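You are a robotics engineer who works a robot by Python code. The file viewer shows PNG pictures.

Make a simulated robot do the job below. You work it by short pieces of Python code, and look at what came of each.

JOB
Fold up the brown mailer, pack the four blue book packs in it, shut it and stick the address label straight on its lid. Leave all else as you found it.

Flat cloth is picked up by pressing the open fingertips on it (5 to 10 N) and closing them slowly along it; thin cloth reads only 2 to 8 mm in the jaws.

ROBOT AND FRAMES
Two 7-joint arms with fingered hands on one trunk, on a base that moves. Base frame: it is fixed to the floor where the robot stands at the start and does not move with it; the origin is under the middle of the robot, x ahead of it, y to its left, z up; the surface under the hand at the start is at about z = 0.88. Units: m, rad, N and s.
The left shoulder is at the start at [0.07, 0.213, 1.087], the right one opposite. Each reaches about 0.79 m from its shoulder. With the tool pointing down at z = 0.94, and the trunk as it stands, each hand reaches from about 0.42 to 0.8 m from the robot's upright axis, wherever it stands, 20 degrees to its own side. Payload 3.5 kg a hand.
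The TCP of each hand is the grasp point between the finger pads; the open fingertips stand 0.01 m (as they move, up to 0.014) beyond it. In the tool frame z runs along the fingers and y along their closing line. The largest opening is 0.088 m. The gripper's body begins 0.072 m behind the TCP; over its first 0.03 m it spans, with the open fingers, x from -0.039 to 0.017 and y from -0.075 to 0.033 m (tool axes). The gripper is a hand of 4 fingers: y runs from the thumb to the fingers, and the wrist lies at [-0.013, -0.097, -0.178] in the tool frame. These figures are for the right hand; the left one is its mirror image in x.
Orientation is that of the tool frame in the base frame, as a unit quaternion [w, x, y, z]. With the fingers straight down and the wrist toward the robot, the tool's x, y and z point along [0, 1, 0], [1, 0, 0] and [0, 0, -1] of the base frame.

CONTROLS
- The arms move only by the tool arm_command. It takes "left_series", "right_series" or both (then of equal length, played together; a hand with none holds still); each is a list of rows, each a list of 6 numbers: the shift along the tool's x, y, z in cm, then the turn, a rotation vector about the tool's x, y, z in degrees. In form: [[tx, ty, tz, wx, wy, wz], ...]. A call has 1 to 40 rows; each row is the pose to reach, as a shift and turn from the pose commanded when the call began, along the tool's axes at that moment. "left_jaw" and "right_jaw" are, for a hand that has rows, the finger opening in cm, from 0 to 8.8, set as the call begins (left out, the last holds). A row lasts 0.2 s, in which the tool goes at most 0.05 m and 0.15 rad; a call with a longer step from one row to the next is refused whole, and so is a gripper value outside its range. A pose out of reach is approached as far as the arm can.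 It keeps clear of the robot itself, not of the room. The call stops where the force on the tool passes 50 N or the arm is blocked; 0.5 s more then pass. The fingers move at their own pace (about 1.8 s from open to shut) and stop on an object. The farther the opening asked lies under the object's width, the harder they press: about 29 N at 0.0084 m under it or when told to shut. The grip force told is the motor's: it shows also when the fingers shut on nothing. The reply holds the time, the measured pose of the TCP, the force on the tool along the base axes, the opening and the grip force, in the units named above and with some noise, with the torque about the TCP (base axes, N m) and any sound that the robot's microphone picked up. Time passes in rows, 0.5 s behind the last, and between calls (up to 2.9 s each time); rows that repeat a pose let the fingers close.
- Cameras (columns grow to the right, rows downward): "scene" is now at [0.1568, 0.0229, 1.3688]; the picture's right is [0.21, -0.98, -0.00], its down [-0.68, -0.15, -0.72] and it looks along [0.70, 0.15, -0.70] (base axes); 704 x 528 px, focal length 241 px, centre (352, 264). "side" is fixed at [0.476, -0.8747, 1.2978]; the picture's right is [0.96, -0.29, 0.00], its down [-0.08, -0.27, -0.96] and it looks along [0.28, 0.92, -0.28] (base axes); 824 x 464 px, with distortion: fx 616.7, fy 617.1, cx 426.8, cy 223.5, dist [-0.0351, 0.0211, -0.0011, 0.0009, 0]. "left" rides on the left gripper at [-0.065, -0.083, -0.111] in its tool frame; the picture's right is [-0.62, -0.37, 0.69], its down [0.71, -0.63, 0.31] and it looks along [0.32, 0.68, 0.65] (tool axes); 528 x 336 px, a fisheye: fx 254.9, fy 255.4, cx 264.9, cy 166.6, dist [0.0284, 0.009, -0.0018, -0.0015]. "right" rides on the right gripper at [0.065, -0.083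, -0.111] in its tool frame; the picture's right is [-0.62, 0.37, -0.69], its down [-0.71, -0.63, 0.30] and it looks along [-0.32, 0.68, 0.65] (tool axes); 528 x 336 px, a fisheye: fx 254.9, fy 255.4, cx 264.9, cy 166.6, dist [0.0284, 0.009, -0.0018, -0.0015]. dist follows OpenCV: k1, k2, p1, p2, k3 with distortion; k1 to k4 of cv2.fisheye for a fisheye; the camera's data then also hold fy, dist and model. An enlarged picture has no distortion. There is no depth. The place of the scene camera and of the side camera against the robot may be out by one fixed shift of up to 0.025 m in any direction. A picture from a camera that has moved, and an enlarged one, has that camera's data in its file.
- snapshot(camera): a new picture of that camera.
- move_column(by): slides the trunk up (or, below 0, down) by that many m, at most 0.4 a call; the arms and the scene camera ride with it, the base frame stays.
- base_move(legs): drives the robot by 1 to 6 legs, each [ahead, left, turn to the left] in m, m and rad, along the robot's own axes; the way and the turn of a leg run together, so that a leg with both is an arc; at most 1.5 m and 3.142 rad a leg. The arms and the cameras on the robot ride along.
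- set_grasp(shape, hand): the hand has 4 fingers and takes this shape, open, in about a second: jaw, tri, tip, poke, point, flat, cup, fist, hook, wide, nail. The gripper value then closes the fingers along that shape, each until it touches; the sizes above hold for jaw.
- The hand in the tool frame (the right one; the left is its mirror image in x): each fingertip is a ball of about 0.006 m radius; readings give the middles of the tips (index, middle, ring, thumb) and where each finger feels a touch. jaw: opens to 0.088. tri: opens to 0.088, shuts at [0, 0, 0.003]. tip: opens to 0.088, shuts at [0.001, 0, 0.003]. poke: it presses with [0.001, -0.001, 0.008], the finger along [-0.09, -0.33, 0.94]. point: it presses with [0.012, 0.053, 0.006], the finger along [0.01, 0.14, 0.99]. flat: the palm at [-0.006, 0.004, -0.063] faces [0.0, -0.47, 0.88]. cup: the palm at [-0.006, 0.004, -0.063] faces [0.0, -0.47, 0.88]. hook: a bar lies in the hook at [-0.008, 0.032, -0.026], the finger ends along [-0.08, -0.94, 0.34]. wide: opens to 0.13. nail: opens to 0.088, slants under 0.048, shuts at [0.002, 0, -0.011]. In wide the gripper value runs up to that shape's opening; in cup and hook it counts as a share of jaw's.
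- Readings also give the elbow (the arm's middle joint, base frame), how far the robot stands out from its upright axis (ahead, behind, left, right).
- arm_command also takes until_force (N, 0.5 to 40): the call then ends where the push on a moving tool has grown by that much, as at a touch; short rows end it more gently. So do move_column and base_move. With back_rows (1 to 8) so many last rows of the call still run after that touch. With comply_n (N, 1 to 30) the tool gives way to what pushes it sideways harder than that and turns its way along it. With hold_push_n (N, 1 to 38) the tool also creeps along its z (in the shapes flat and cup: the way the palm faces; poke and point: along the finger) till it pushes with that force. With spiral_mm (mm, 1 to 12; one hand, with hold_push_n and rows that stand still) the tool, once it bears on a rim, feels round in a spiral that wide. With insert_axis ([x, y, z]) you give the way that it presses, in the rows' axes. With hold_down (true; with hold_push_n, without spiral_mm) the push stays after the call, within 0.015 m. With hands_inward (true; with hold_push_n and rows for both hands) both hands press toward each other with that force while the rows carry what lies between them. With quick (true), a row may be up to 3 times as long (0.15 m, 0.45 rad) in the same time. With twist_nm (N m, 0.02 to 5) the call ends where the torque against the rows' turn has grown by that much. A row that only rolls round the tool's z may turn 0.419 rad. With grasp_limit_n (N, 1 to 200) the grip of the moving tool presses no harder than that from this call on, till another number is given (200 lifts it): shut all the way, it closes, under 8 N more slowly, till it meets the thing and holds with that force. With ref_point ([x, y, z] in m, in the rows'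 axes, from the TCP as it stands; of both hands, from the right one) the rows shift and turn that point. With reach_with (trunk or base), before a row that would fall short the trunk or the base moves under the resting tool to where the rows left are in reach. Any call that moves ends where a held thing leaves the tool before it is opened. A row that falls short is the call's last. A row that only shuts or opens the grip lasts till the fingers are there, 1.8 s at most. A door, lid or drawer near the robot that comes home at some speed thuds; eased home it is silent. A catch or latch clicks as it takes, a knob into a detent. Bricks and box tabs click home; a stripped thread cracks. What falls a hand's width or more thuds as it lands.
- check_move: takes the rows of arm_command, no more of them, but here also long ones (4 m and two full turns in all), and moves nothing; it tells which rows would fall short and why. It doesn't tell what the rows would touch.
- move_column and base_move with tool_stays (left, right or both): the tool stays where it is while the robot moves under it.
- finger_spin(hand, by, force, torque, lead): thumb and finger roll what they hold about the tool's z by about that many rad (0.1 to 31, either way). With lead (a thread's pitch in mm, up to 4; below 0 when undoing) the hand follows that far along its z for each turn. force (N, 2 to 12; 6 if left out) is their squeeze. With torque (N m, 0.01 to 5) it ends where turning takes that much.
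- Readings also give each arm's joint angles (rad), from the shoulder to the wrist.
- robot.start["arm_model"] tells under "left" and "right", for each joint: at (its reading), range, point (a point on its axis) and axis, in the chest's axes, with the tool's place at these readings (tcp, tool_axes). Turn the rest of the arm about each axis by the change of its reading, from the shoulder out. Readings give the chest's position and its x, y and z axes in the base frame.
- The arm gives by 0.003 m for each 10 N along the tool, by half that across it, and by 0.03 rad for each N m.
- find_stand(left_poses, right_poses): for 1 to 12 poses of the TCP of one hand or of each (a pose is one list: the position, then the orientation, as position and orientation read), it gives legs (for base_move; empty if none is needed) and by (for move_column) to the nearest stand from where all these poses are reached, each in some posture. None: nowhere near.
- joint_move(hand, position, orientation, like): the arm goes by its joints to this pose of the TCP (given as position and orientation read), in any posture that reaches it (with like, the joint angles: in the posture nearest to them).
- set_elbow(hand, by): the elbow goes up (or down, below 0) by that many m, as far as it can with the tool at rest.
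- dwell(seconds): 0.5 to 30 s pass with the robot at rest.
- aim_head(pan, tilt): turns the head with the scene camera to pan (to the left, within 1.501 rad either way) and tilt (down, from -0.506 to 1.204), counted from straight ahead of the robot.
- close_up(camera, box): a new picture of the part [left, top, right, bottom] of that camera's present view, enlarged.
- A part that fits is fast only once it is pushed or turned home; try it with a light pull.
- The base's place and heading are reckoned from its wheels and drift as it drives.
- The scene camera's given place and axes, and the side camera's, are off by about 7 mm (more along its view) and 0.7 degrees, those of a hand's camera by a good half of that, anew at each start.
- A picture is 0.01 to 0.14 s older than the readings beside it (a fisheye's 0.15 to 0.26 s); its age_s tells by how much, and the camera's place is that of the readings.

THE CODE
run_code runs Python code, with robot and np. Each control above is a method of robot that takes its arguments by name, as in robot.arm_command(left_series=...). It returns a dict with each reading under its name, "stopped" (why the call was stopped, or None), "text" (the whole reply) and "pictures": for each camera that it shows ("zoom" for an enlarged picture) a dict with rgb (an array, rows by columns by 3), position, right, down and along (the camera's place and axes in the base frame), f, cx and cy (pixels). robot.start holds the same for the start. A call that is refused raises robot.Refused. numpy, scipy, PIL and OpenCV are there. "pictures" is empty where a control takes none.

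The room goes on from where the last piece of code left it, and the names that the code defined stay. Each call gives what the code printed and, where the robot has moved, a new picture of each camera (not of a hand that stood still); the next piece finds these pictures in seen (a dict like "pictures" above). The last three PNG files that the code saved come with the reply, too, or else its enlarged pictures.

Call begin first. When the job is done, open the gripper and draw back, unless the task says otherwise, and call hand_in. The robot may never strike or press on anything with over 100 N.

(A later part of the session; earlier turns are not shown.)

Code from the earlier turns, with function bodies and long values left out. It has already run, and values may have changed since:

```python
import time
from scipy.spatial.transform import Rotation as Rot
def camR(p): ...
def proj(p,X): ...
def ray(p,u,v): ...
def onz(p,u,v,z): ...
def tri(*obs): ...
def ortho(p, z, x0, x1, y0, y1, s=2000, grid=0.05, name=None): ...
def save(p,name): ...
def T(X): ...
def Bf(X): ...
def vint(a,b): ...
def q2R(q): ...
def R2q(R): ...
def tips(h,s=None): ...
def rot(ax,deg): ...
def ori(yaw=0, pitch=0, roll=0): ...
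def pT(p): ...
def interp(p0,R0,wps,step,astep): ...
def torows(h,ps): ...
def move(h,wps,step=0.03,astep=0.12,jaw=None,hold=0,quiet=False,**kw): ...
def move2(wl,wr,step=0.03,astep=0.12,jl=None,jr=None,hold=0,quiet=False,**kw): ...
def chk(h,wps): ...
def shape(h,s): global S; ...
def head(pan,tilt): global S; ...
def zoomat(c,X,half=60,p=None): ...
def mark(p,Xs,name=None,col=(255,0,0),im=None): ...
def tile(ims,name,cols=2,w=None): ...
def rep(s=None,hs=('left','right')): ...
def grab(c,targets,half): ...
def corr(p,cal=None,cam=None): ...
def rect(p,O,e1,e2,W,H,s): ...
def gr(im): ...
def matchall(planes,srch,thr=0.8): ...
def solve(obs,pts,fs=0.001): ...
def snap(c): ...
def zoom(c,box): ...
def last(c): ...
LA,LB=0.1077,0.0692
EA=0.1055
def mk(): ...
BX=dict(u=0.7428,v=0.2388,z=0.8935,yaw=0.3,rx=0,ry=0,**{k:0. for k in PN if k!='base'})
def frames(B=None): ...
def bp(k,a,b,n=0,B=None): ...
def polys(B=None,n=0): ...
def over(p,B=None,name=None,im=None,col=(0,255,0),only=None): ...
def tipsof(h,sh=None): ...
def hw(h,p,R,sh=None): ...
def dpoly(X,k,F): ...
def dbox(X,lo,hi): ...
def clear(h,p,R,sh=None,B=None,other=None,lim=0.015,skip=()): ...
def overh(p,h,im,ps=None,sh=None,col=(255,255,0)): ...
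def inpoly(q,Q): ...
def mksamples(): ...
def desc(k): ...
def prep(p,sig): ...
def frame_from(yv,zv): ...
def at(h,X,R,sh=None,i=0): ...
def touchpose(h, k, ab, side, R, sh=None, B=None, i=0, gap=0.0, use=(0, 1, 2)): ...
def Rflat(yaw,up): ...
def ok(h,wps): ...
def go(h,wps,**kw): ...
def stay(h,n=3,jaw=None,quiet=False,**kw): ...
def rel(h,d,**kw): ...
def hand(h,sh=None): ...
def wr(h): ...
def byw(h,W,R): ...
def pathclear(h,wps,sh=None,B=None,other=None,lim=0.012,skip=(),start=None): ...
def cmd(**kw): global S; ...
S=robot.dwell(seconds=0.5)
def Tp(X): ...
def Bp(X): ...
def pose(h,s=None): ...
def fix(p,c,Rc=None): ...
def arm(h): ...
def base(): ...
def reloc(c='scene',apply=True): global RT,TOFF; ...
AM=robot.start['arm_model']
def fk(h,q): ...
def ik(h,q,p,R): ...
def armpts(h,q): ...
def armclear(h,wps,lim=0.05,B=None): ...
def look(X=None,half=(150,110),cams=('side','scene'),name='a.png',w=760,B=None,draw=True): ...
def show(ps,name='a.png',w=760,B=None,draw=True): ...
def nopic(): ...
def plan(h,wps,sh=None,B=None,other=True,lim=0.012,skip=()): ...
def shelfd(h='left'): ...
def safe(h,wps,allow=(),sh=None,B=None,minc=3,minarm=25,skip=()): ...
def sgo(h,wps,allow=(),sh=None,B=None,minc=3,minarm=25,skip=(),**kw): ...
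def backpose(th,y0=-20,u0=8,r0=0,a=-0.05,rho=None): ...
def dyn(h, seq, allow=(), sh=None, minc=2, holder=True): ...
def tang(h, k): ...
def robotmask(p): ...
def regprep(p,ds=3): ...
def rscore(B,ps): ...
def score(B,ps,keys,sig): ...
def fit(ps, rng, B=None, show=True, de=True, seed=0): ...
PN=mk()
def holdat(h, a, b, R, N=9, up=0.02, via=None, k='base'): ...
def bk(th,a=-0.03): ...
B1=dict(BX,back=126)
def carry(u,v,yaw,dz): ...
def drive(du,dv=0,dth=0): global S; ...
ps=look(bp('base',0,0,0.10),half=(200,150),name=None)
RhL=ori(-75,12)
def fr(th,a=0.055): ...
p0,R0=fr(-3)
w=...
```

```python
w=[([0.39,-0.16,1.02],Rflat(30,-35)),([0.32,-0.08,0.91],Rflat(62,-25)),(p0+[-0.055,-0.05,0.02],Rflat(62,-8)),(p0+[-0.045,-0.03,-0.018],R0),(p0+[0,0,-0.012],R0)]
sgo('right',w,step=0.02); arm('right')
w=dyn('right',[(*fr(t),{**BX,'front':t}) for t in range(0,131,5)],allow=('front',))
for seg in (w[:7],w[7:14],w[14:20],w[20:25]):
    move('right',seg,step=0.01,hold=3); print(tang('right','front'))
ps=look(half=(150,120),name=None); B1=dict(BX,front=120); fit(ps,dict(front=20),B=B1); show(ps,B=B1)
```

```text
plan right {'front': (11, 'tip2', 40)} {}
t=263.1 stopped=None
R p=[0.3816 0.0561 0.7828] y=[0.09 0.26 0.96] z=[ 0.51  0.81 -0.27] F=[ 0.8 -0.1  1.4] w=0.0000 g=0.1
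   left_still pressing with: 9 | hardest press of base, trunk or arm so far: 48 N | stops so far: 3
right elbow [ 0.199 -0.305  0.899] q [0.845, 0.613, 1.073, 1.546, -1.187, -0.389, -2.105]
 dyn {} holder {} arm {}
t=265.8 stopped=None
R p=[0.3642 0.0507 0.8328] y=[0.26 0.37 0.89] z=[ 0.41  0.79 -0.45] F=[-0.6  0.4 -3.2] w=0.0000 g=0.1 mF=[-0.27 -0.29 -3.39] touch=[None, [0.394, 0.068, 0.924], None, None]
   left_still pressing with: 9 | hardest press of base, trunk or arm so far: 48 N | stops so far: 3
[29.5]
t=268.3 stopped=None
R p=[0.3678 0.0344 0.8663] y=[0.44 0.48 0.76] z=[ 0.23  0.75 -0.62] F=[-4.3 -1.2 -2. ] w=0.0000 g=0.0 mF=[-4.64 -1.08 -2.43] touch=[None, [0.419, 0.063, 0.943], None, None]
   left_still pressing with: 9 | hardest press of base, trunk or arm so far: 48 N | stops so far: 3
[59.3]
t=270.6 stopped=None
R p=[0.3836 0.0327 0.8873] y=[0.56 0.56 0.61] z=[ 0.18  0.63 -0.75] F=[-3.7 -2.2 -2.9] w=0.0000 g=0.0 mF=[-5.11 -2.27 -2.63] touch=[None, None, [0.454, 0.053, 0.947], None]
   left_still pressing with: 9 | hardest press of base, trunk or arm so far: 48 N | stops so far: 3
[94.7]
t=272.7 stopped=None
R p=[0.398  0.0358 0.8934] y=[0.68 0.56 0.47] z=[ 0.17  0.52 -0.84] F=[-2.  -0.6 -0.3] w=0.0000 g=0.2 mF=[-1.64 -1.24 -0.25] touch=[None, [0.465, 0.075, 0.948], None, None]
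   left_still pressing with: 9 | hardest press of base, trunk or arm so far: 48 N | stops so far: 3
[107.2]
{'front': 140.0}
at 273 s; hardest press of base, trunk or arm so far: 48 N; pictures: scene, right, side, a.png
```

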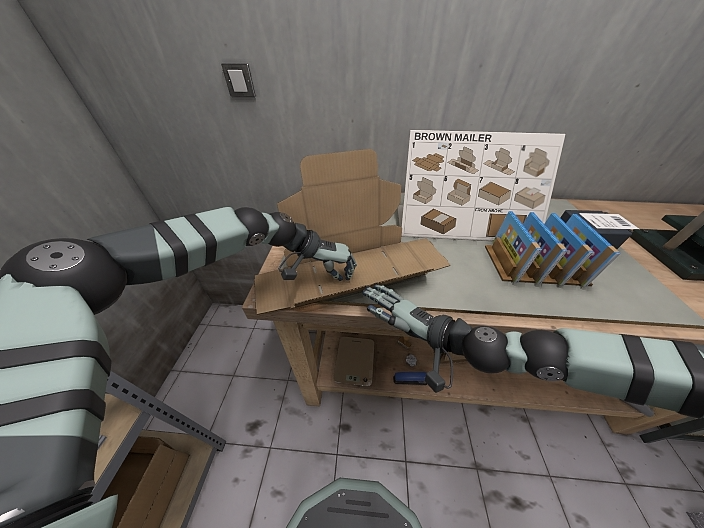

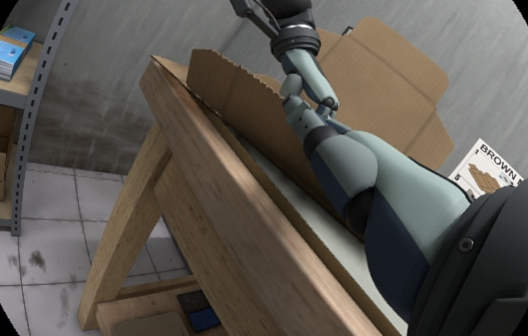

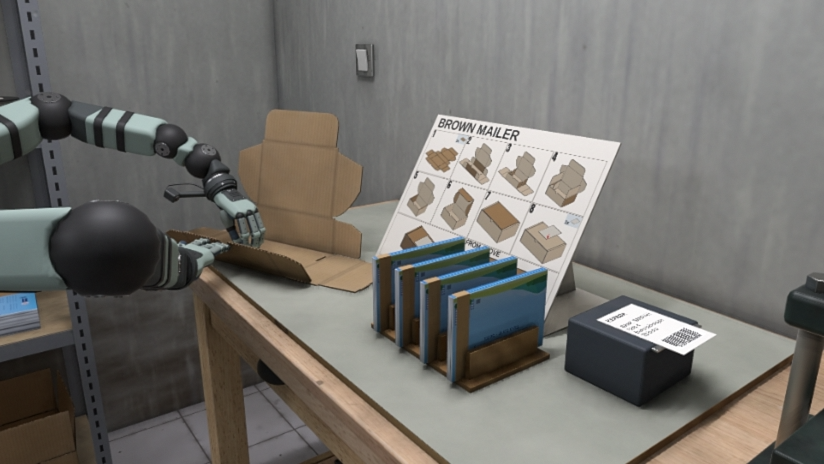

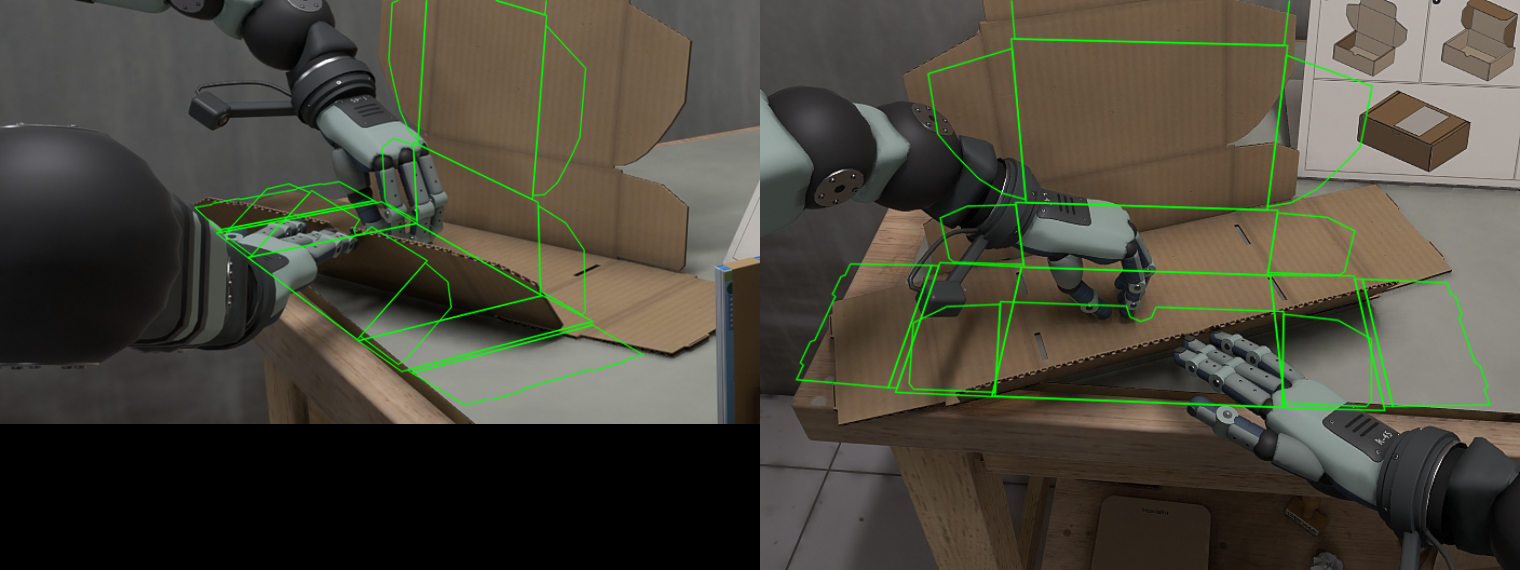

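```python
rel('right',[-0.035,-0.02,0.0],step=0.01,quiet=True)
def allviews(X=None,hs=('left','right'),half=(200,150),hh=150):
    X=bp('base',0,0,0.06) if X is None else X
    ps=look(X,half=half,name=None)
    for h in hs:
        p=snap(h); uv=proj(p,X)[0]
        if (X-p['position'])@p['along']>0.03 and 30<uv[0]<500 and 20<uv[1]<316: ps.append(zoomat(h,X,half=hh,p=p))
    return ps
ps=allviews()
BX.update(yaw=-66,u=0.54,v=0.11,front=35)
fit(ps,dict(u=(0.51,0.58),v=(0.08,0.15),yaw=(-78,-55),front=(10,70))); fit(ps,dict(u=0.005,v=0.005,yaw=2),de=False); fit(ps,dict(front=15)); show(ps[:2]); print(tips('left')[3]); rep()
```

```text
{'u': 0.572, 'v': 0.1069, 'yaw': -66.9, 'front': 39.2}
{'u': 0.5719, 'v': 0.107, 'yaw': -66.8}
{'front': 39.2}
[0.5272 0.1399 0.9042]
t=274.3 stopped=None
L p=[0.5296 0.132  0.9078] y=[ 0.25 -0.94  0.21] z=[ 0.06 -0.2  -0.98] F=[-1.5  1.7  8.7] w=0.0062 g=0.0 touch=[None, None, None, [0.524, 0.141, 0.895]]
R p=[0.3638 0.016  0.8949] y=[0.68 0.56 0.47] z=[ 0.16  0.52 -0.84] F=[-0.6  0.3 -0.7] w=0.0000 g=0.0
   left_still pressing with: 9 | hardest press of base, trunk or arm so far: 48 N | stops so far: 3
at 274 s; hardest press of base, trunk or arm so far: 48 N; pictures: scene, right, side, a.png
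```

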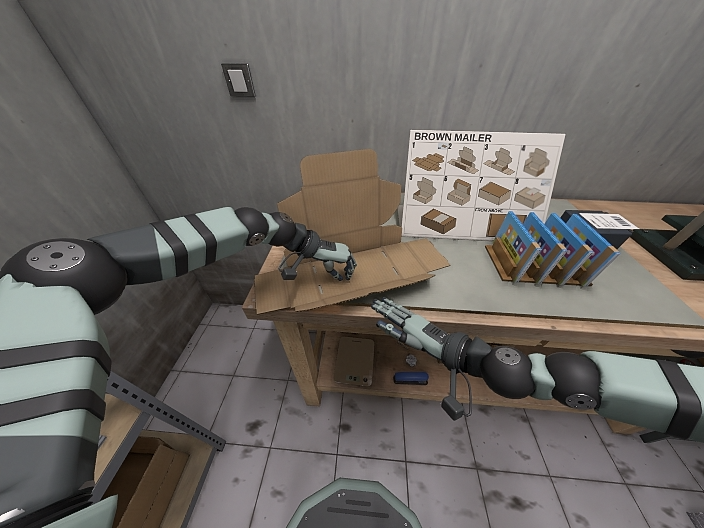

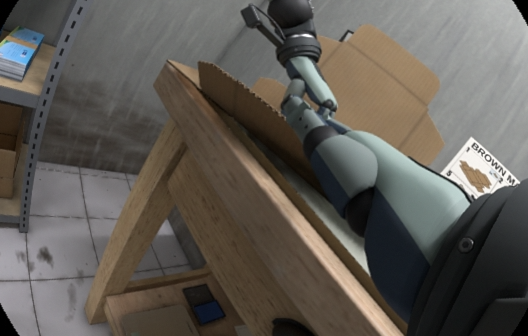

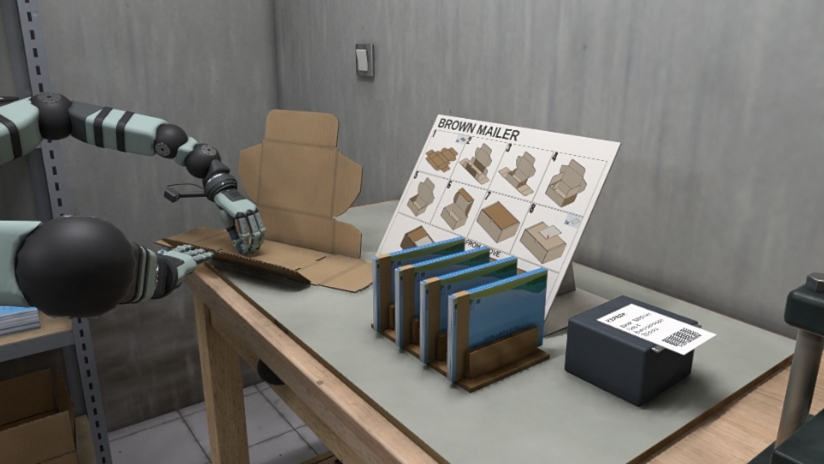

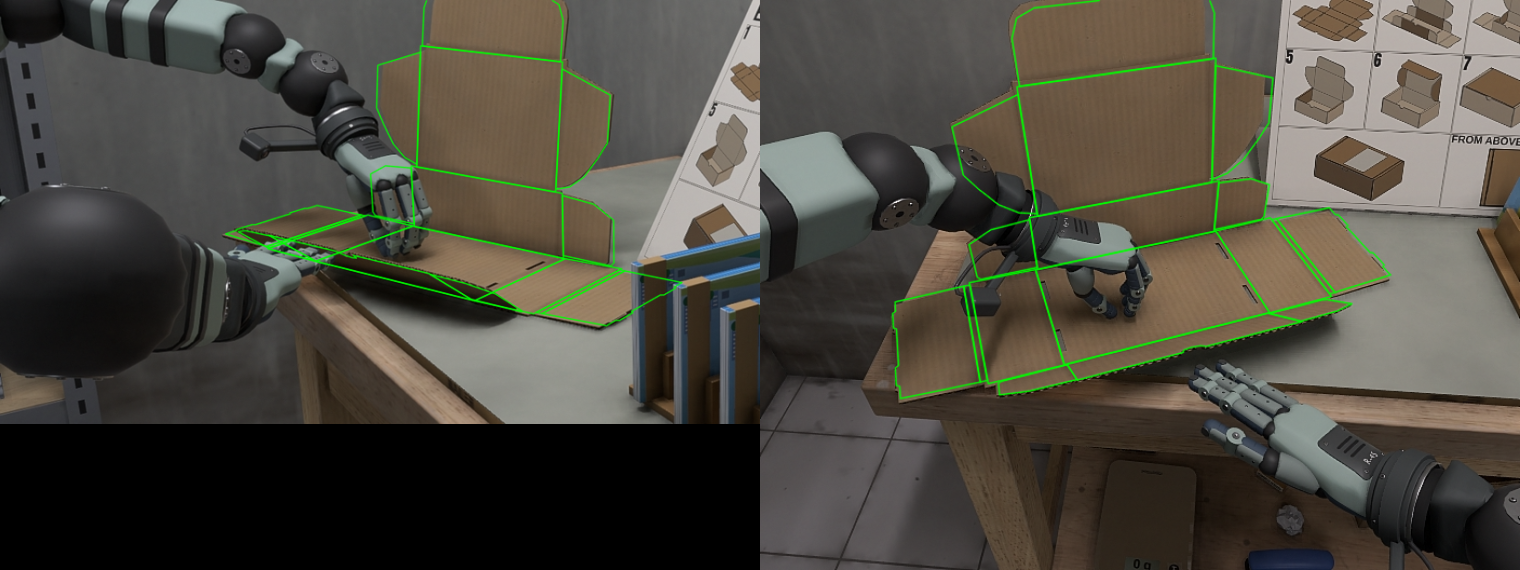

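```python
RhL=ori(-58,6)
holdat('left',-0.005,0.008,RhL,N=17,up=0.015)
print(S['left_fingertips'])
def fr(th,a=0.005):
    B={**BX,'front':th}
    R=Rflat(48,np.interp(th,[30,90,130],[-3,-20,-32])); f=R@np.array([0,0.88,0.47]); R=rot(f,np.interp(th,[30,90],[0,10]))@R
    return touchpose('right','front',(a,-LB-0.052),-1,R,None,B,i=1),R
p0,R0=fr(35); bdir=frames()['base'][0][:,1]
sgo('right',[(p0-bdir*0.04,R0),(p0,R0)],minc=0,step=0.015)
w=dyn('right',[(*fr(t),{**BX,'front':t}) for t in range(40,136,5)],allow=('front',))
for seg in (w[:8],w[8:13]):
    move('right',seg,step=0.01,hold=3); print(tang('right','front'))
ps=allviews(); B1=dict(BX,front=95); fit(ps,dict(u=0.02,v=0.02,yaw=8,front=(60,110)),B=B1); show(ps[:2],B=B1)
```

```text
plan left {'base': (5, 'tip3', 9), 'mat': (7, 'tip3', 9)} {'wN': 44, 'lid': 45, 'tuck': 49}
t=277.7 stopped=None
L p=[0.5824 0.1069 0.9055] y=[ 0.52 -0.84  0.11] z=[ 0.06 -0.09 -0.99] F=[-4.1  3.2 16.8] w=0.0067 g=0.2 mF=[-2.86  2.99 14.63] touch=[None, None, None, [0.574, 0.114, 0.894]]
   left_still pressing with: 17 | hardest press of base, trunk or arm so far: 48 N | stops so far: 3
[[-0.0047, 0.0089, 0.0033], [0.0095, 0.0091, 0.003], [0.0229, 0.01, 0.0004], [0.0005, -0.0098, 0.0023]]
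 plan right {'table': (-2, 'palm', 10), 'front': (3, 'tip2', 10), 'mat': (10, 'f1', 10)} {}
Traceback (most recent call last):
  File "code53", line 10, in <module>
    sgo('right',[(p0-bdir*0.04,R0),(p0,R0)],minc=0,step=0.015)
    ~~~^^^^^^^^^^^^^^^^^^^^^^^^^^^^^^^^^^^^^^^^^^^^^^^^^^^^^^^
  File "code31", line 13, in sgo
    def sgo(h,wps,allow=(),sh=None,B=None,minc=3,minarm=25,skip=(),**kw): return move(h,safe(h,wps,allow,sh,B,minc,minarm,skip),**kw)
                                                                                        ~~~~^^^^^^^^^^^^^^^^^^^^^^^^^^^^^^^^^^^
  File "code31", line 11, in safe
    if not g or bad or bada: raise RuntimeError('unsafe %s %s %s'%(g,bad,bada))
                             ^^^^^^^^^^^^^^^^^^^^^^^^^^^^^^^^^^^^^^^^^^^^^^^^^^
RuntimeError: unsafe True {'table': (-2, 'palm', 10)} {}
at 278 s; hardest press of base, trunk or arm so far: 48 N; pictures: scene, left, side
```

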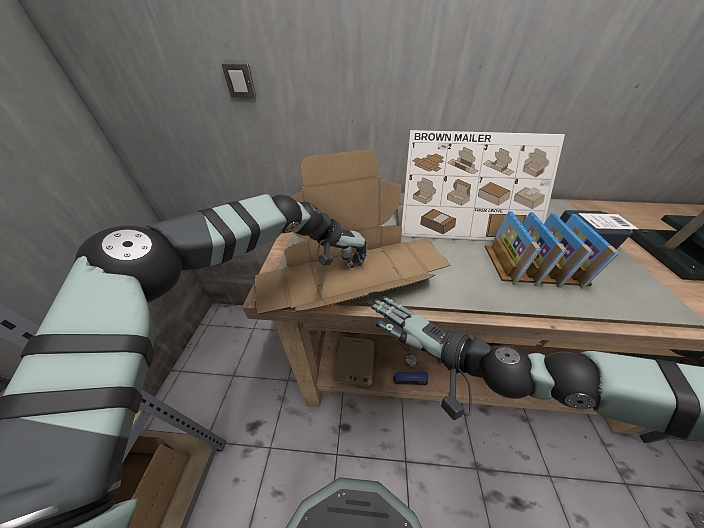

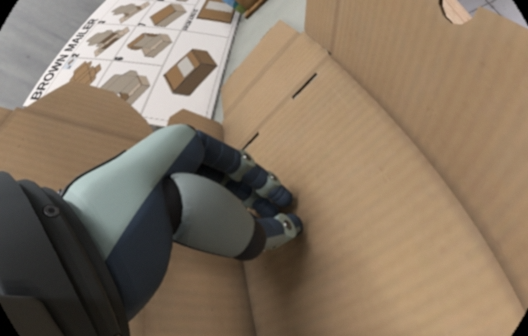

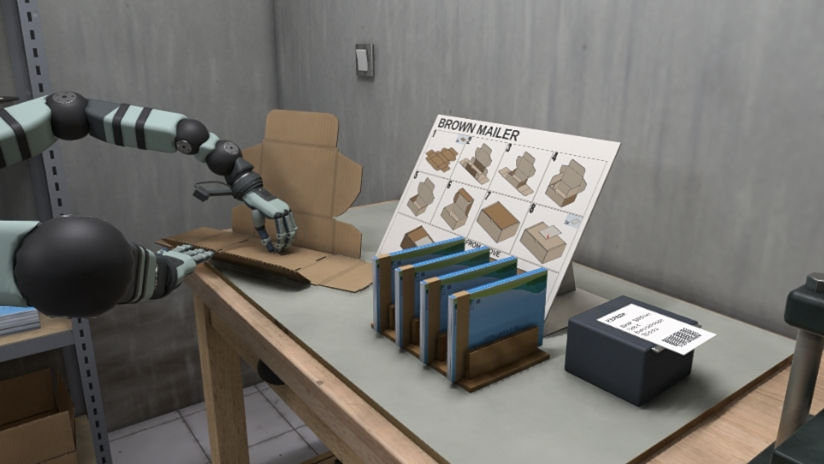

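```python
def fr(th,a=-0.038):
    B={**BX,'front':th}
    R=Rflat(44,np.interp(th,[30,90,130],[-17,-24,-32])); f=R@np.array([0,0.88,0.47]); R=rot(f,np.interp(th,[30,90],[0,8]))@R
    return touchpose('right','front',(a,-LB-0.050),-1,R,None,B,i=1),R
p0,R0=fr(36)
sgo('right',[(p0-bdir*0.04,R0),(p0,R0)],minc=0,step=0.015)
w=dyn('right',[(*fr(t),{**BX,'front':t}) for t in range(40,136,5)],allow=('front',))
for seg in (w[:8],w[8:13]):
    move('right',seg,step=0.01,hold=3); print(tang('right','front'))
ps=allviews(); B1=dict(BX,front=95); fit(ps,dict(u=0.02,v=0.02,yaw=8,front=(60,110)),B=B1); show(ps[:2],B=B1)
```

```text
plan right {'front': (2, 'tip2', 10)} {}
t=280.5 stopped=None
R p=[0.4062 0.0642 0.8426] y=[0.52 0.49 0.7 ] z=[ 0.49  0.5  -0.72] F=[-0.3  0.3  0.3] w=0.0000 g=0.2
   left_still pressing with: 17 | hardest press of base, trunk or arm so far: 48 N | stops so far: 3
 dyn {'other:thumb': (25, 'tip2', 19)} holder {} arm {}
t=282.9 stopped=None
R p=[0.4207 0.0766 0.8756] y=[0.59 0.5  0.64] z=[ 0.4   0.51 -0.76] F=[-3.2 -2.  -2.4] w=0.0000 g=0.1 mF=[-2.98 -1.88 -2.24] touch=[None, [0.48, 0.108, 0.948], None, None]
   left_still pressing with: 17 | hardest press of base, trunk or arm so far: 48 N | stops so far: 3
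[75.6]
t=285.0 stopped=None
R p=[0.439  0.0816 0.8856] y=[0.62 0.51 0.59] z=[ 0.35  0.5  -0.79] F=[-2.5 -1.5  0.1] w=0.0000 g=0.1 mF=[-3.26 -1.54  0.07] touch=[None, [0.502, 0.114, 0.955], [0.509, 0.096, 0.949], None]
   left_still pressing with: 17 | hardest press of base, trunk or arm so far: 48 N | stops so far: 3
[98.8, 98.8]
{'u': 0.5808, 'v': 0.1149, 'yaw': -72.5, 'front': 83.9}
at 285 s; hardest press of base, trunk or arm so far: 48 N; pictures: scene, right, side, a.png
```

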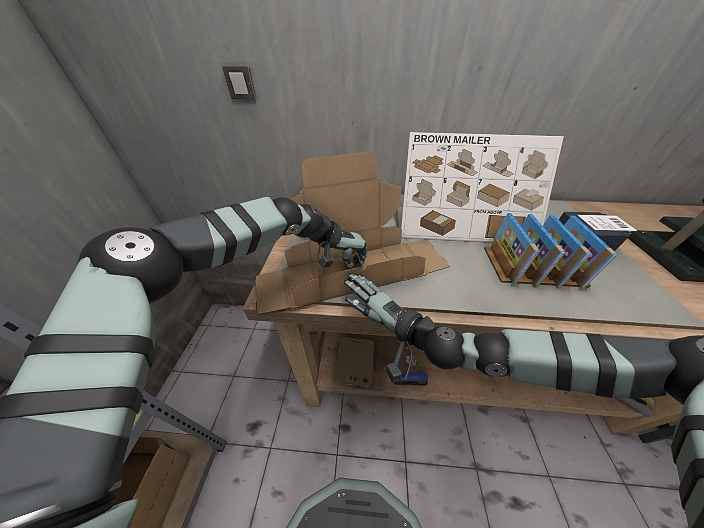

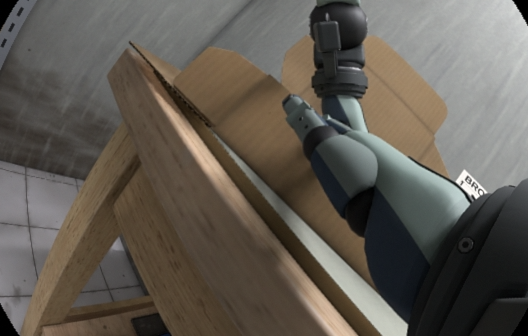

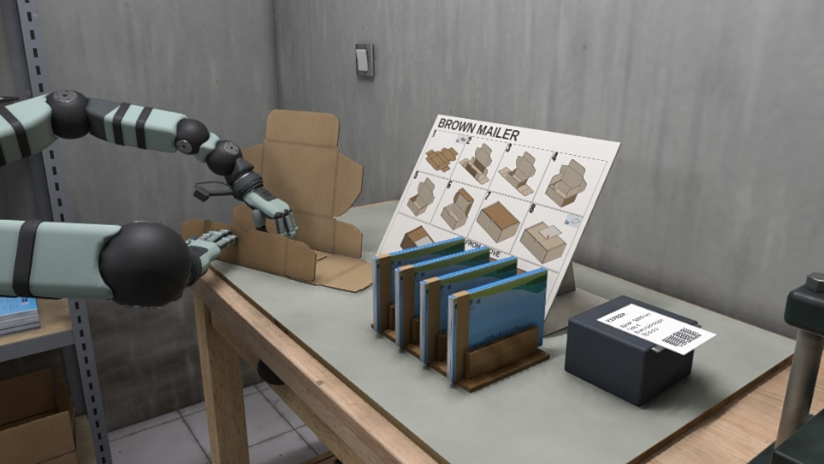

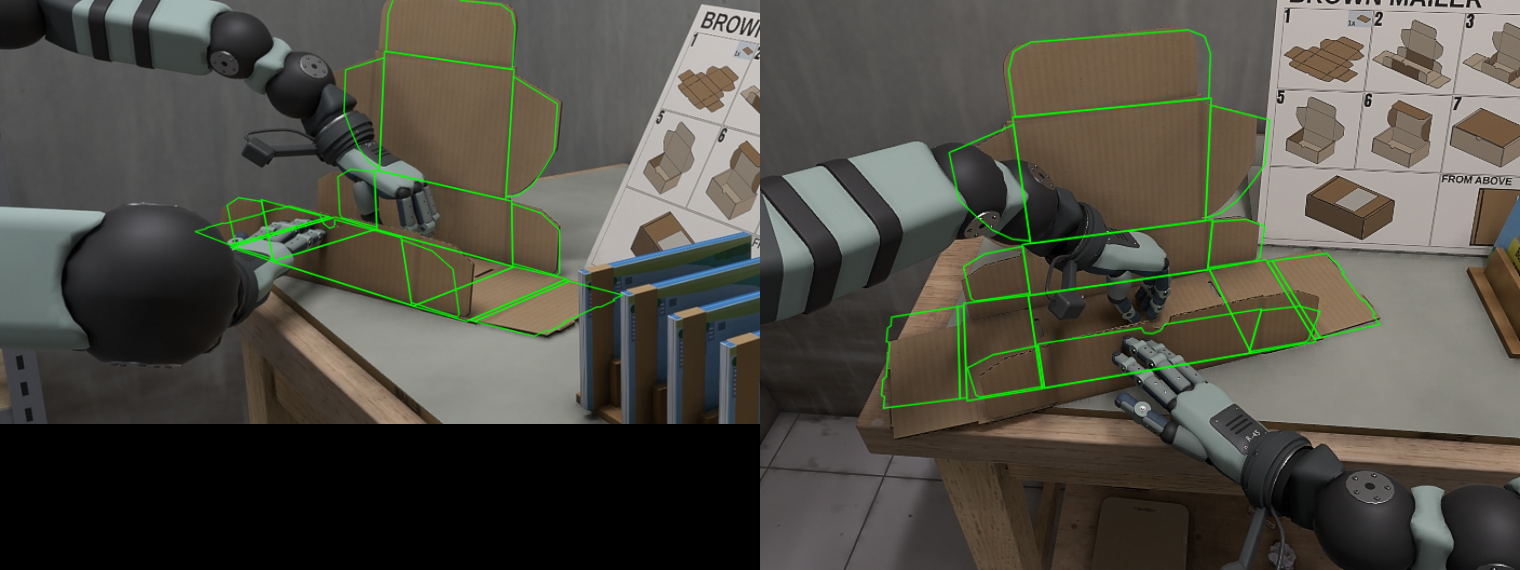

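```python
_fit0=fit
def fit(ps,rng,B=None,show=True,de=True,seed=0):
    B=BX if B is None else B; keys=list(PN) if any(k not in PN for k in rng) else sorted({x for k in rng for x in desc(k)})
    c=[dict(B)]; _fit0(ps,rng,B=c[0],show=False,de=False)
    if de: c.append(dict(B)); _fit0(ps,rng,B=c[1],show=False,de=True,seed=seed)
    sc=[score(x,ps,keys,1.5) for x in c]; B.update(c[int(np.argmax(sc))])
    if show: print({k:round(B[k],4 if k in('u','v','z') else 1) for k in rng},np.round(sc))
for t in(110,120,127):
    move('right',fr(t),step=0.01,hold=3); print(t,tang('right','front'))
ps=allviews(); B1=dict(BX,front=125); fit(ps,dict(u=0.01,v=0.01,yaw=3,front=12),B=B1,de=False); show(ps[:2],B=B1,name='b.png')
for t in range(120,60,-5):
    move('right',fr(t),step=0.01,hold=2,quiet=True); print(t,tang('right','front'),end='; ')
    if 'right_touch' not in S: break
p,R=pose('right'); sgo('right',(p-bdir*0.025,R),minc=-3,quiet=True)
ps=allviews(); BX.update(front=t+3); fit(ps,dict(u=0.01,v=0.01,yaw=3,front=12),de=False); fit(ps,dict(back=8,lid=10,tuck=10),de=False); show(ps[:2])
```

```text
t=286.2 stopped=None
R p=[0.4445 0.0864 0.8819] y=[0.65 0.53 0.55] z=[ 0.32  0.47 -0.82] F=[-2.9 -2.1  3.4] w=0.0000 g=0.0 mF=[-2.44 -1.96  2.52] touch=[None, [0.51, 0.121, 0.946], [0.518, 0.101, 0.943], None]
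   left_still pressing with: 17 | hardest press of base, trunk or arm so far: 48 N | stops so far: 3
110 [110.1, 110.3]
t=287.5 stopped=None
R p=[0.4489 0.0879 0.8814] y=[0.65 0.54 0.53] z=[ 0.3   0.46 -0.84] F=[-2.4 -2.5  2.3] w=0.0000 g=0.1 mF=[-2.58 -1.99  2.38] touch=[None, [0.513, 0.125, 0.938], [0.52, 0.105, 0.939], None]
   left_still pressing with: 17 | hardest press of base, trunk or arm so far: 48 N | stops so far: 3
120 [118.1, 116.4]
t=288.8 stopped=None
R p=[0.4513 0.0857 0.8807] y=[0.66 0.56 0.5 ] z=[ 0.28  0.44 -0.85] F=[-3.  -1.   3.8] w=0.0000 g=0.1 mF=[-3.38 -0.64  3.01] touch=[None, [0.515, 0.124, 0.935], [0.522, 0.105, 0.932], None]
   left_still pressing with: 17 | hardest press of base, trunk or arm so far: 48 N | stops so far: 3
127 [121.9, 121.5]
{'u': 0.5705, 'v': 0.1065, 'yaw': -67.2, 'front': 123.0} [766.]
120 [120.8]; 115 [113.9, 113.2]; 110 [110.8]; 105 [103.8]; 100 [100.6, 99.6]; 95 [92.7]; 90 [90.1]; 85 None;  plan right {'front': (-4, 'f1', 0)} {}
Traceback (most recent call last):
  File "code55", line 15, in <module>
    p,R=pose('right'); sgo('right',(p-bdir*0.025,R),minc=-3,quiet=True)
                       ~~~^^^^^^^^^^^^^^^^^^^^^^^^^^^^^^^^^^^^^^^^^^^^^
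  File "code31", line 13, in sgo
    def sgo(h,wps,allow=(),sh=None,B=None,minc=3,minarm=25,skip=(),**kw): return move(h,safe(h,wps,allow,sh,B,minc,minarm,skip),**kw)
                                                                                        ~~~~^^^^^^^^^^^^^^^^^^^^^^^^^^^^^^^^^^^
  File "code31", line 11, in safe
    if not g or bad or bada: raise RuntimeError('unsafe %s %s %s'%(g,bad,bada))
                             ^^^^^^^^^^^^^^^^^^^^^^^^^^^^^^^^^^^^^^^^^^^^^^^^^^
RuntimeError: unsafe True {'front': (-4, 'f1', 0)} {}
at 297 s; hardest press of base, trunk or arm so far: 48 N; pictures: scene, right, side, b.png
```

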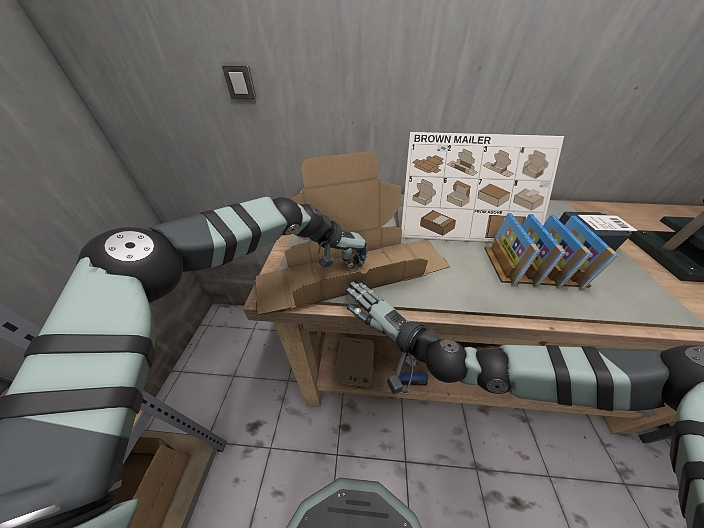

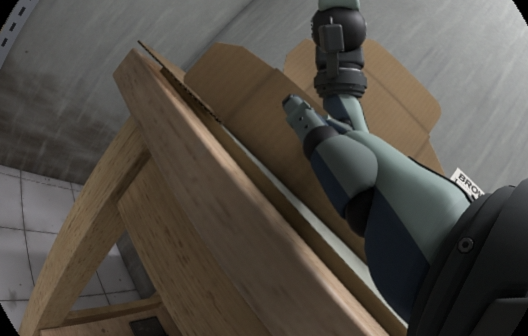

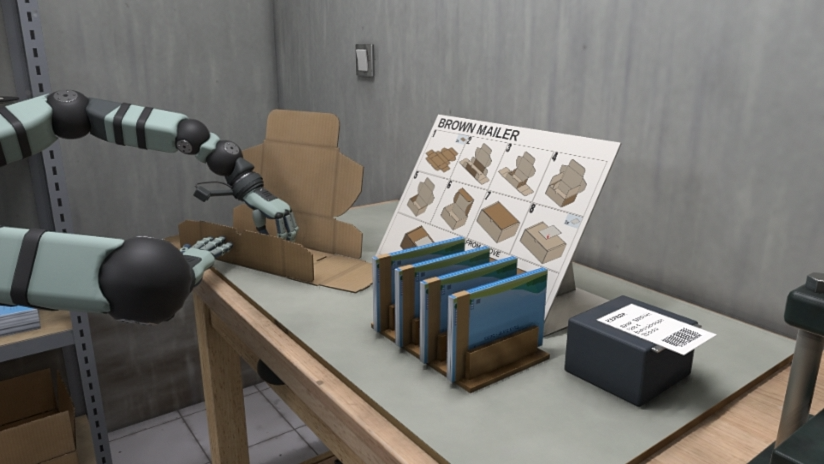

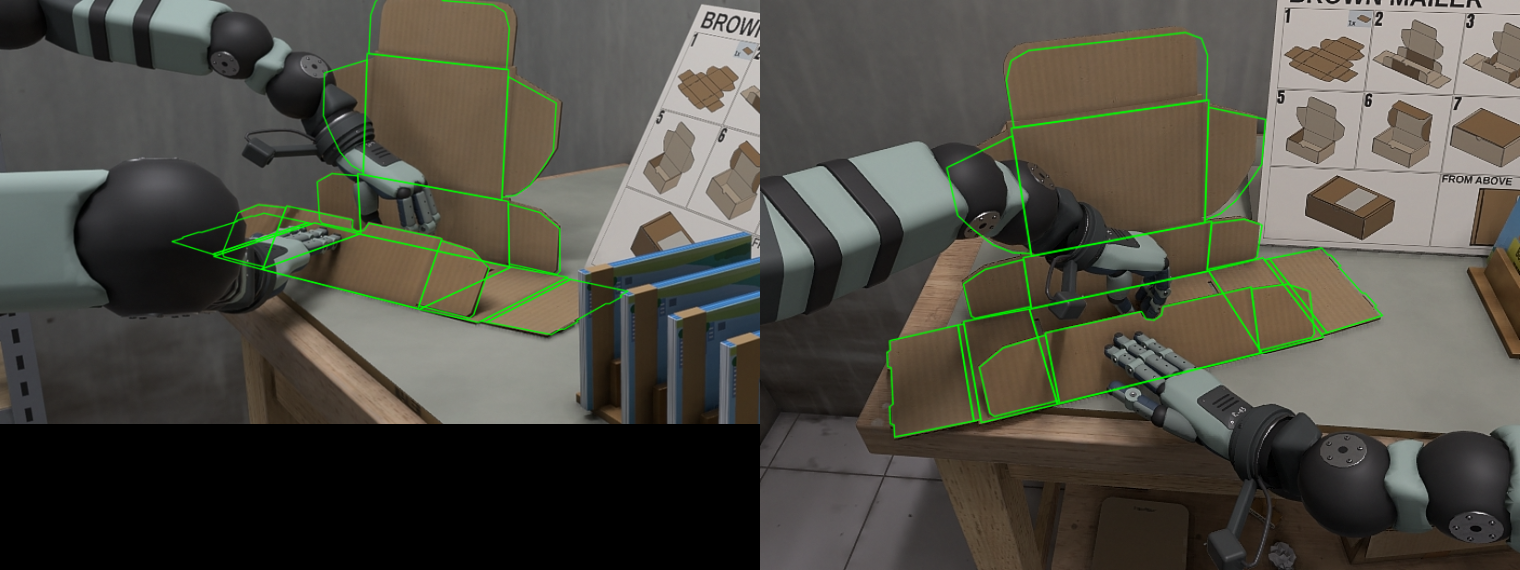

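```python
BX.update(front=88,u=0.571,v=0.1067,yaw=-67.1)
p,R=pose('right'); sgo('right',[(p-bdir*0.025,R),([0.44,-0.08,1.0],ori(35,10,20))],minc=-3,quiet=True)
stay('left',6,hold_push_n=11,hold_down=True)
shape('right','point')
ps=allviews(); fit(ps,dict(u=0.01,v=0.01,yaw=3,front=12),de=False); fit(ps,dict(back=8,lid=15,tuck=10),de=False); fit(ps,dict(eFP=15,eBP=15,wP=15),de=False); show([ps[1],ps[-1]],w=640)
def earpose(h,k,ph,R,rho=0.046,ht=0.028,B=None,gap=0.0):
    s=1 if k[2]=='P' else -1; sb=-1 if k[1]=='F' else 1; B={**(B or BX),k:ph}
    return touchpose(h,k,(s*(EA+rho),sb*(LB+ht)),-1,R,None,B,i=0,use=(0,),gap=gap+0.0008),R,B
def byaw(): return BX['yaw']+90
for k,Rr in(('eFP',ori(byaw()+10,0,40)),('eBP',ori(byaw()+10,-10,50))):
    print(k,Rr[:,2].round(2))
    for ph in(0,30,60,90,128):
        p,R,B=earpose('right',k,ph,Rr); print(ph,p,clear('right',p,R,None,B,('left',*pose('left'),None),lim=0.012))
    print(chk('right',[earpose('right',k,ph,Rr)[:2] for ph in(0,60,128)])[:150])
```

```text
plan right {'front': (10, 'tip1', 0)} {}
t=301.2 stopped=None
L p=[0.5844 0.1052 0.9062] y=[ 0.52 -0.84  0.11] z=[ 0.06 -0.09 -0.99] F=[ 0.8  1.4 10.4] w=0.0065 g=0.1 mF=[ 0.45  0.96 12.08] touch=[None, None, None, [0.576, 0.114, 0.895]]
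   left_still pressing with: 11 | hardest press of base, trunk or arm so far: 48 N | stops so far: 3
{'u': 0.5695, 'v': 0.1057, 'yaw': -67.4, 'front': 92.4} [851.]
{'back': 82.2, 'lid': -3.2, 'tuck': -3.8} [360.]
{'eFP': -0.1, 'eBP': 1.4, 'wP': 7.1} [193.]
eFP [-0.35  0.54 -0.77]
0 [ 0.5151 -0.1003  0.9132] [(-4, 'eFP', 'f0'), (0, 'eFP', 'tip0')]
30 [ 0.5367 -0.0893  0.9122] [(0, 'eFP', 'tip0'), (2, 'eFP', 'f0')]
60 [ 0.5498 -0.069   0.9114] [(0, 'eFP', 'tip0'), (5, 'eFP', 'f0')]
90 [ 0.551  -0.0448  0.9109] [(0, 'eFP', 'tip0'), (7, 'eFP', 'f0')]
128 [ 0.5353 -0.0187  0.9111] [(-5, 'eFP', 'tip3'), (-4, 'eFP', 'thumb'), (-3, 'front', 'thumb'), (5, 'front', 'tip3'), (48, 'other:f0', 'tip0')]
every row is in reach
right fingertips at the last pose, as now bent (base frame): [[0.531, 0.217, 0.92], [0.528, 0.142, 0.94], [0.537, 0.132, 0.935],
eBP [-0.55  0.54 -0.63]
0 [ 0.6646 -0.0442  0.9163] [(0, 'eBP', 'tip0'), (2, 'eBP', 'f0'), (8, 'card', 'palm'), (10, 'iP', 'f2')]
30 [ 0.6418 -0.0516  0.9196] [(0, 'eBP', 'tip0'), (6, 'eBP', 'f0')]
60 [ 0.6183 -0.0465  0.9223] [(0, 'eBP', 'tip0'), (8, 'eBP', 'f0')]
90 [ 0.6003 -0.0303  0.9237] [(0, 'eBP', 'tip0'), (8, 'eBP', 'f0')]
128 [ 0.5929 -0.0007  0.9231] [(0, 'eBP', 'tip0'), (4, 'eBP', 'f0'), (36, 'other:f1', 'tip0')]
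right hand would fall short: row 1, 2, 3 (row 1: the arm is stretched; short by 0.066 m and 0.157 rad; no clear posture reaches the last pose from her
at 302 s; hardest press of base, trunk or arm so far: 48 N; pictures: scene, right, side, a.png
```

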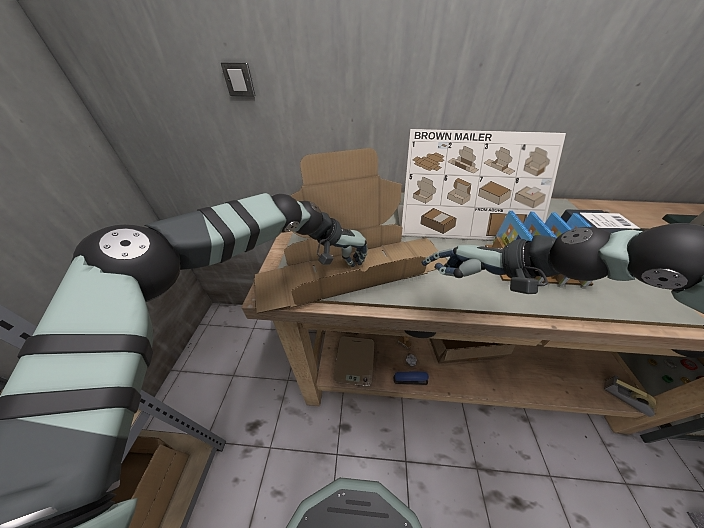

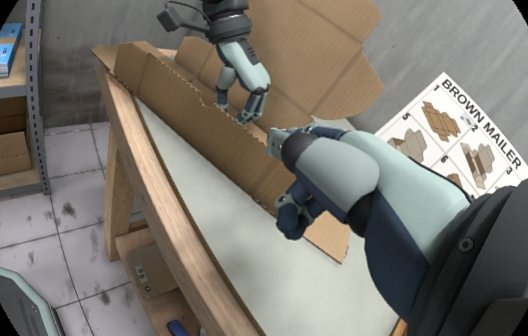

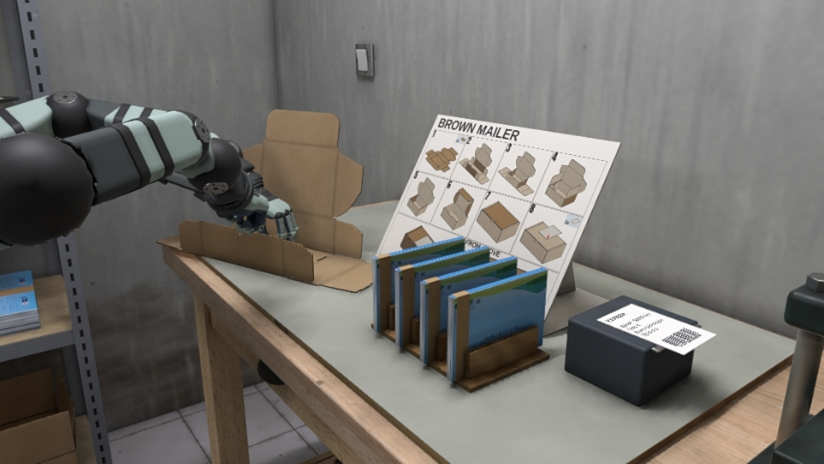

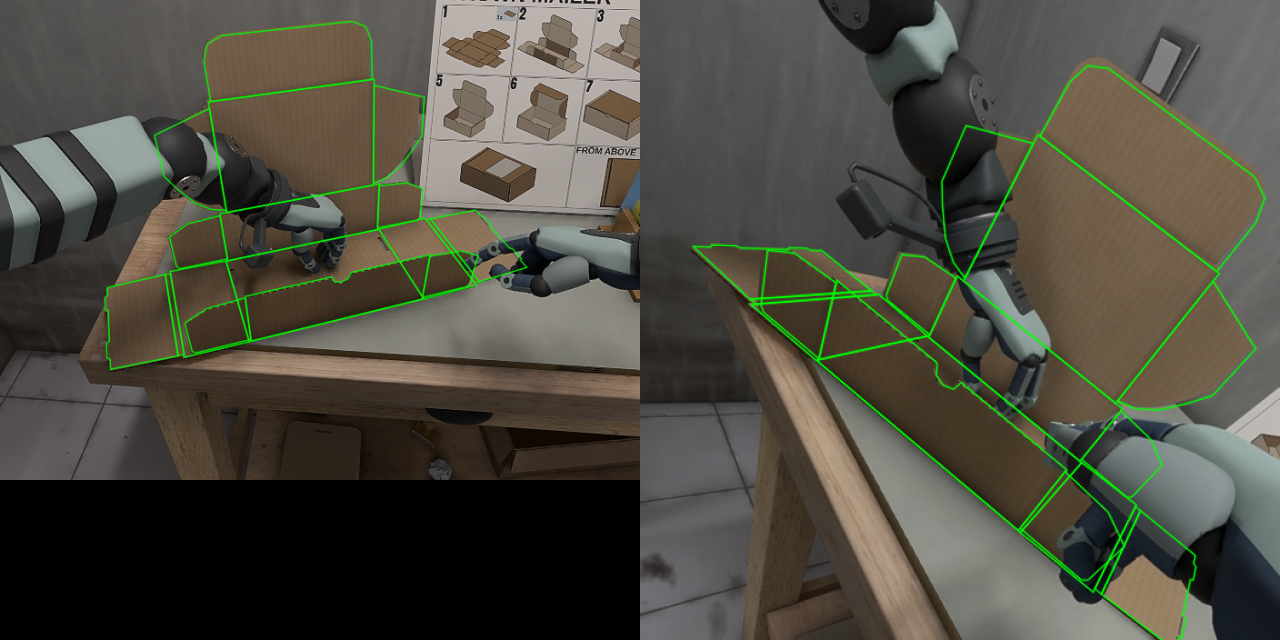

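```python
def reach(h,p,R):
    q=ik(h,S[h+'_joint angles'],p,R); q=ik(h,q,p,R); p1,R1,_,_=fk(h,q); lo,hi=np.array(AM[h]['range']).T
    return np.linalg.norm(p1-p)+0.2*np.linalg.norm(Rot.from_matrix(R1@R.T).as_rotvec())<0.004 and q[3]>0.5, float(np.min(np.minimum(q-lo,hi-q)))
def search(h,seqf,cands,touchk,top=4,sh=None):
    oh='left' if h=='right' else 'right'; res=[]
    for c in cands:
        seq=seqf(ori(*c)); m=15; why=None
        for p,R,B in seq:
            for d,k,l in clear(h,p,R,sh,B,(oh,*pose(oh),None),0.015):
                if k in touchk and l=='tip0': continue
                if k in touchk and l=='f0': d+=9
                if k.startswith('other'): d-=10
                if d<m: m=d; why=(k,l)
        res.append((m,c,why))
    res.sort(key=lambda x:-x[0]); out=[]
    for m,c,why in res:
        seq=seqf(ori(*c)); rs=[reach(h,p,R) for p,R,B in (seq[0],seq[-1])]
        if all(r[0] for r in rs): out.append((m,c,why,round(min(r[1] for r in rs),2)))
        if len(out)>=top: break
    return out
BX.update(front=90)
t0=time.time()
c=search('right',lambda R:[earpose('right','eFP',ph,R) for ph in(-12,0,45,90,130)],[(byaw()+y,p,r) for y in(20,40,60) for p in(0,15,30) for r in(-15,0,20)],('eFP',),top=6); print(c,time.time()-t0); nopic()
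```

```text
[(9, (82.57255222710083, 15, 0), ('eFP', 'f0'), 0.79), (6, (82.57255222710083, 0, 0), ('eFP', 'f0'), 0.61), (3, (82.57255222710083, 15, -15), ('eFP', 'f0'), 0.92), (1, (62.57255222710083, 0, 20), ('eFP', 'f0'), 0.67), (0, (62.57255222710083, 15, 20), ('eFP', 'tip3'), 0.92), (-1, (82.57255222710083, 0, -15), ('eFP', 'tip3'), 0.79)] 2.9457929134368896
at 302 s; hardest press of base, trunk or arm so far: 48 N; pictures: n.png
```

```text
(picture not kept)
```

```python
def foldear(h,k,R,ph0=-14,ph1=130,via=(),back=70,rho=0.046,ht=0.028):
    p0,_,_=earpose(h,k,ph0,R,rho,ht); s=1 if k[2]=='P' else -1; ad=frames()['base'][0][:,0]*s
    sgo(h,list(via)+[(p0+ad*0.03+[0,0,0.04],R),(p0,R)],step=0.025,quiet=True)
    phs=list(np.linspace(ph0,ph1,int((ph1-ph0)/8)+1)[1:])
    w=dyn(h,[earpose(h,k,ph,R,rho,ht) if ph>BX[k] else (*earpose(h,k,ph,R,rho,ht)[:2],BX) for ph in phs],allow=(k,))
    n=len(w)
    for seg in(w[:n//2],w[n//2:]):
        move(h,seg,step=0.01,hold=3); print(tang(h,k))
    for ph in np.arange(ph1-10,back,-8):
        move(h,earpose(h,k,ph,R,rho,ht)[:2],step=0.01,hold=1,quiet=True); print(round(ph),tang(h,k),end='; ')
        if h+'_touch' not in S: break
    BX[k]=float(ph+4); p,_=pose(h)
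    sgo(h,[(p+ad*0.015+[0,0,0.005],R),(p+ad*0.04+[0,0,0.07],R)],minc=-3,quiet=True)
foldear('right','eFP',ori(83,15,0))
ps=allviews(); fit(ps,dict(u=0.01,v=0.01,yaw=3),de=False); fit(ps,dict(front=6,eFP=20),de=False); show([ps[1],ps[-1]],w=640)
```

```text
plan right {'eFP': (11, 'tip0', 16)} {'rack': 16}
Traceback (most recent call last):
  File "code58", line 15, in <module>
    foldear('right','eFP',ori(83,15,0))
    ~~~~~~~^^^^^^^^^^^^^^^^^^^^^^^^^^^^
  File "code58", line 4, in foldear
    sgo(h,list(via)+[(p0+ad*0.03+[0,0,0.04],R),(p0,R)],step=0.025,quiet=True)
    ~~~^^^^^^^^^^^^^^^^^^^^^^^^^^^^^^^^^^^^^^^^^^^^^^^^^^^^^^^^^^^^^^^^^^^^^^
  File "code31", line 13, in sgo
    def sgo(h,wps,allow=(),sh=None,B=None,minc=3,minarm=25,skip=(),**kw): return move(h,safe(h,wps,allow,sh,B,minc,minarm,skip),**kw)
                                                                                        ~~~~^^^^^^^^^^^^^^^^^^^^^^^^^^^^^^^^^^^
  File "code31", line 11, in safe
    if not g or bad or bada: raise RuntimeError('unsafe %s %s %s'%(g,bad,bada))
                             ^^^^^^^^^^^^^^^^^^^^^^^^^^^^^^^^^^^^^^^^^^^^^^^^^^
RuntimeError: unsafe True {} {'rack': 16}
at 302 s; hardest press of base, trunk or arm so far: 48 N; pictures: scene, side
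```

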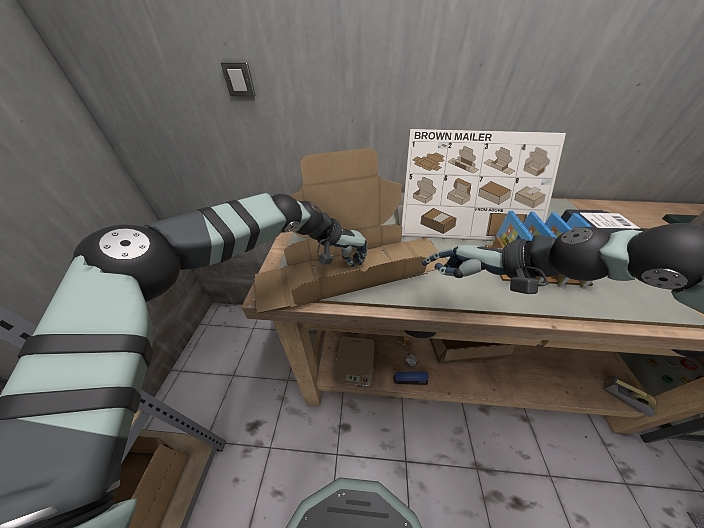

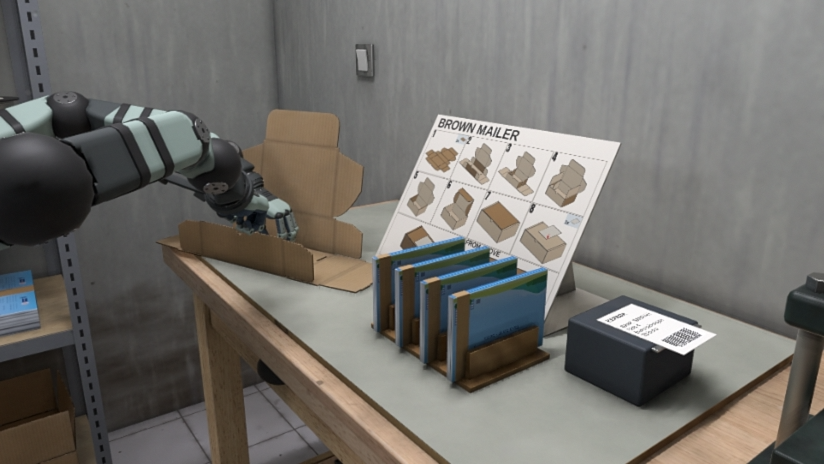

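```python
foldear('right','eFP',ori(80,4,0))
ps=allviews(); fit(ps,dict(u=0.01,v=0.01,yaw=3),de=False); fit(ps,dict(front=6,eFP=20),de=False); show([ps[1],ps[-1]],w=640)
```

```text
plan right {'eFP': (8, 'f0', 19)} {}
 dyn {'other:f0': (46, 'f0', 17)} holder {} arm {}
t=308.2 stopped=None
R p=[ 0.594  -0.0884  0.9166] y=[0.17 0.98 0.07] z=[ 0.01  0.07 -1.  ] F=[ 0.8 -0.8 -0.6] w=0.0000 g=0.1 mF=[-0.46 -0.75 -0.2 ] touch=[[0.596, -0.03, 0.917], None, None, None]
   left_still pressing with: 11 | hardest press of base, trunk or arm so far: 48 N | stops so far: 3
[55.7]
t=310.9 stopped=None
R p=[ 0.5772 -0.037   0.9196] y=[0.17 0.98 0.07] z=[ 0.01  0.07 -1.  ] F=[ 1.2 -0.6  0.3] w=0.0000 g=0.0 mF=[ 0.83 -0.33  0.19] touch=[[0.572, 0.022, 0.921], None, None, None]
   left_still pressing with: 11 | hardest press of base, trunk or arm so far: 48 N | stops so far: 3
[126.5]
120 [118.4]; 112 [113.3]; 104 None;  plan right {'eFP': (12, 'f0', 0)} {}
{'u': 0.568, 'v': 0.109, 'yaw': -67.1} [940.]
{'front': 88.7, 'eFP': 88.0} [260.]
at 314 s; hardest press of base, trunk or arm so far: 48 N; pictures: scene, right, side, a.png
```

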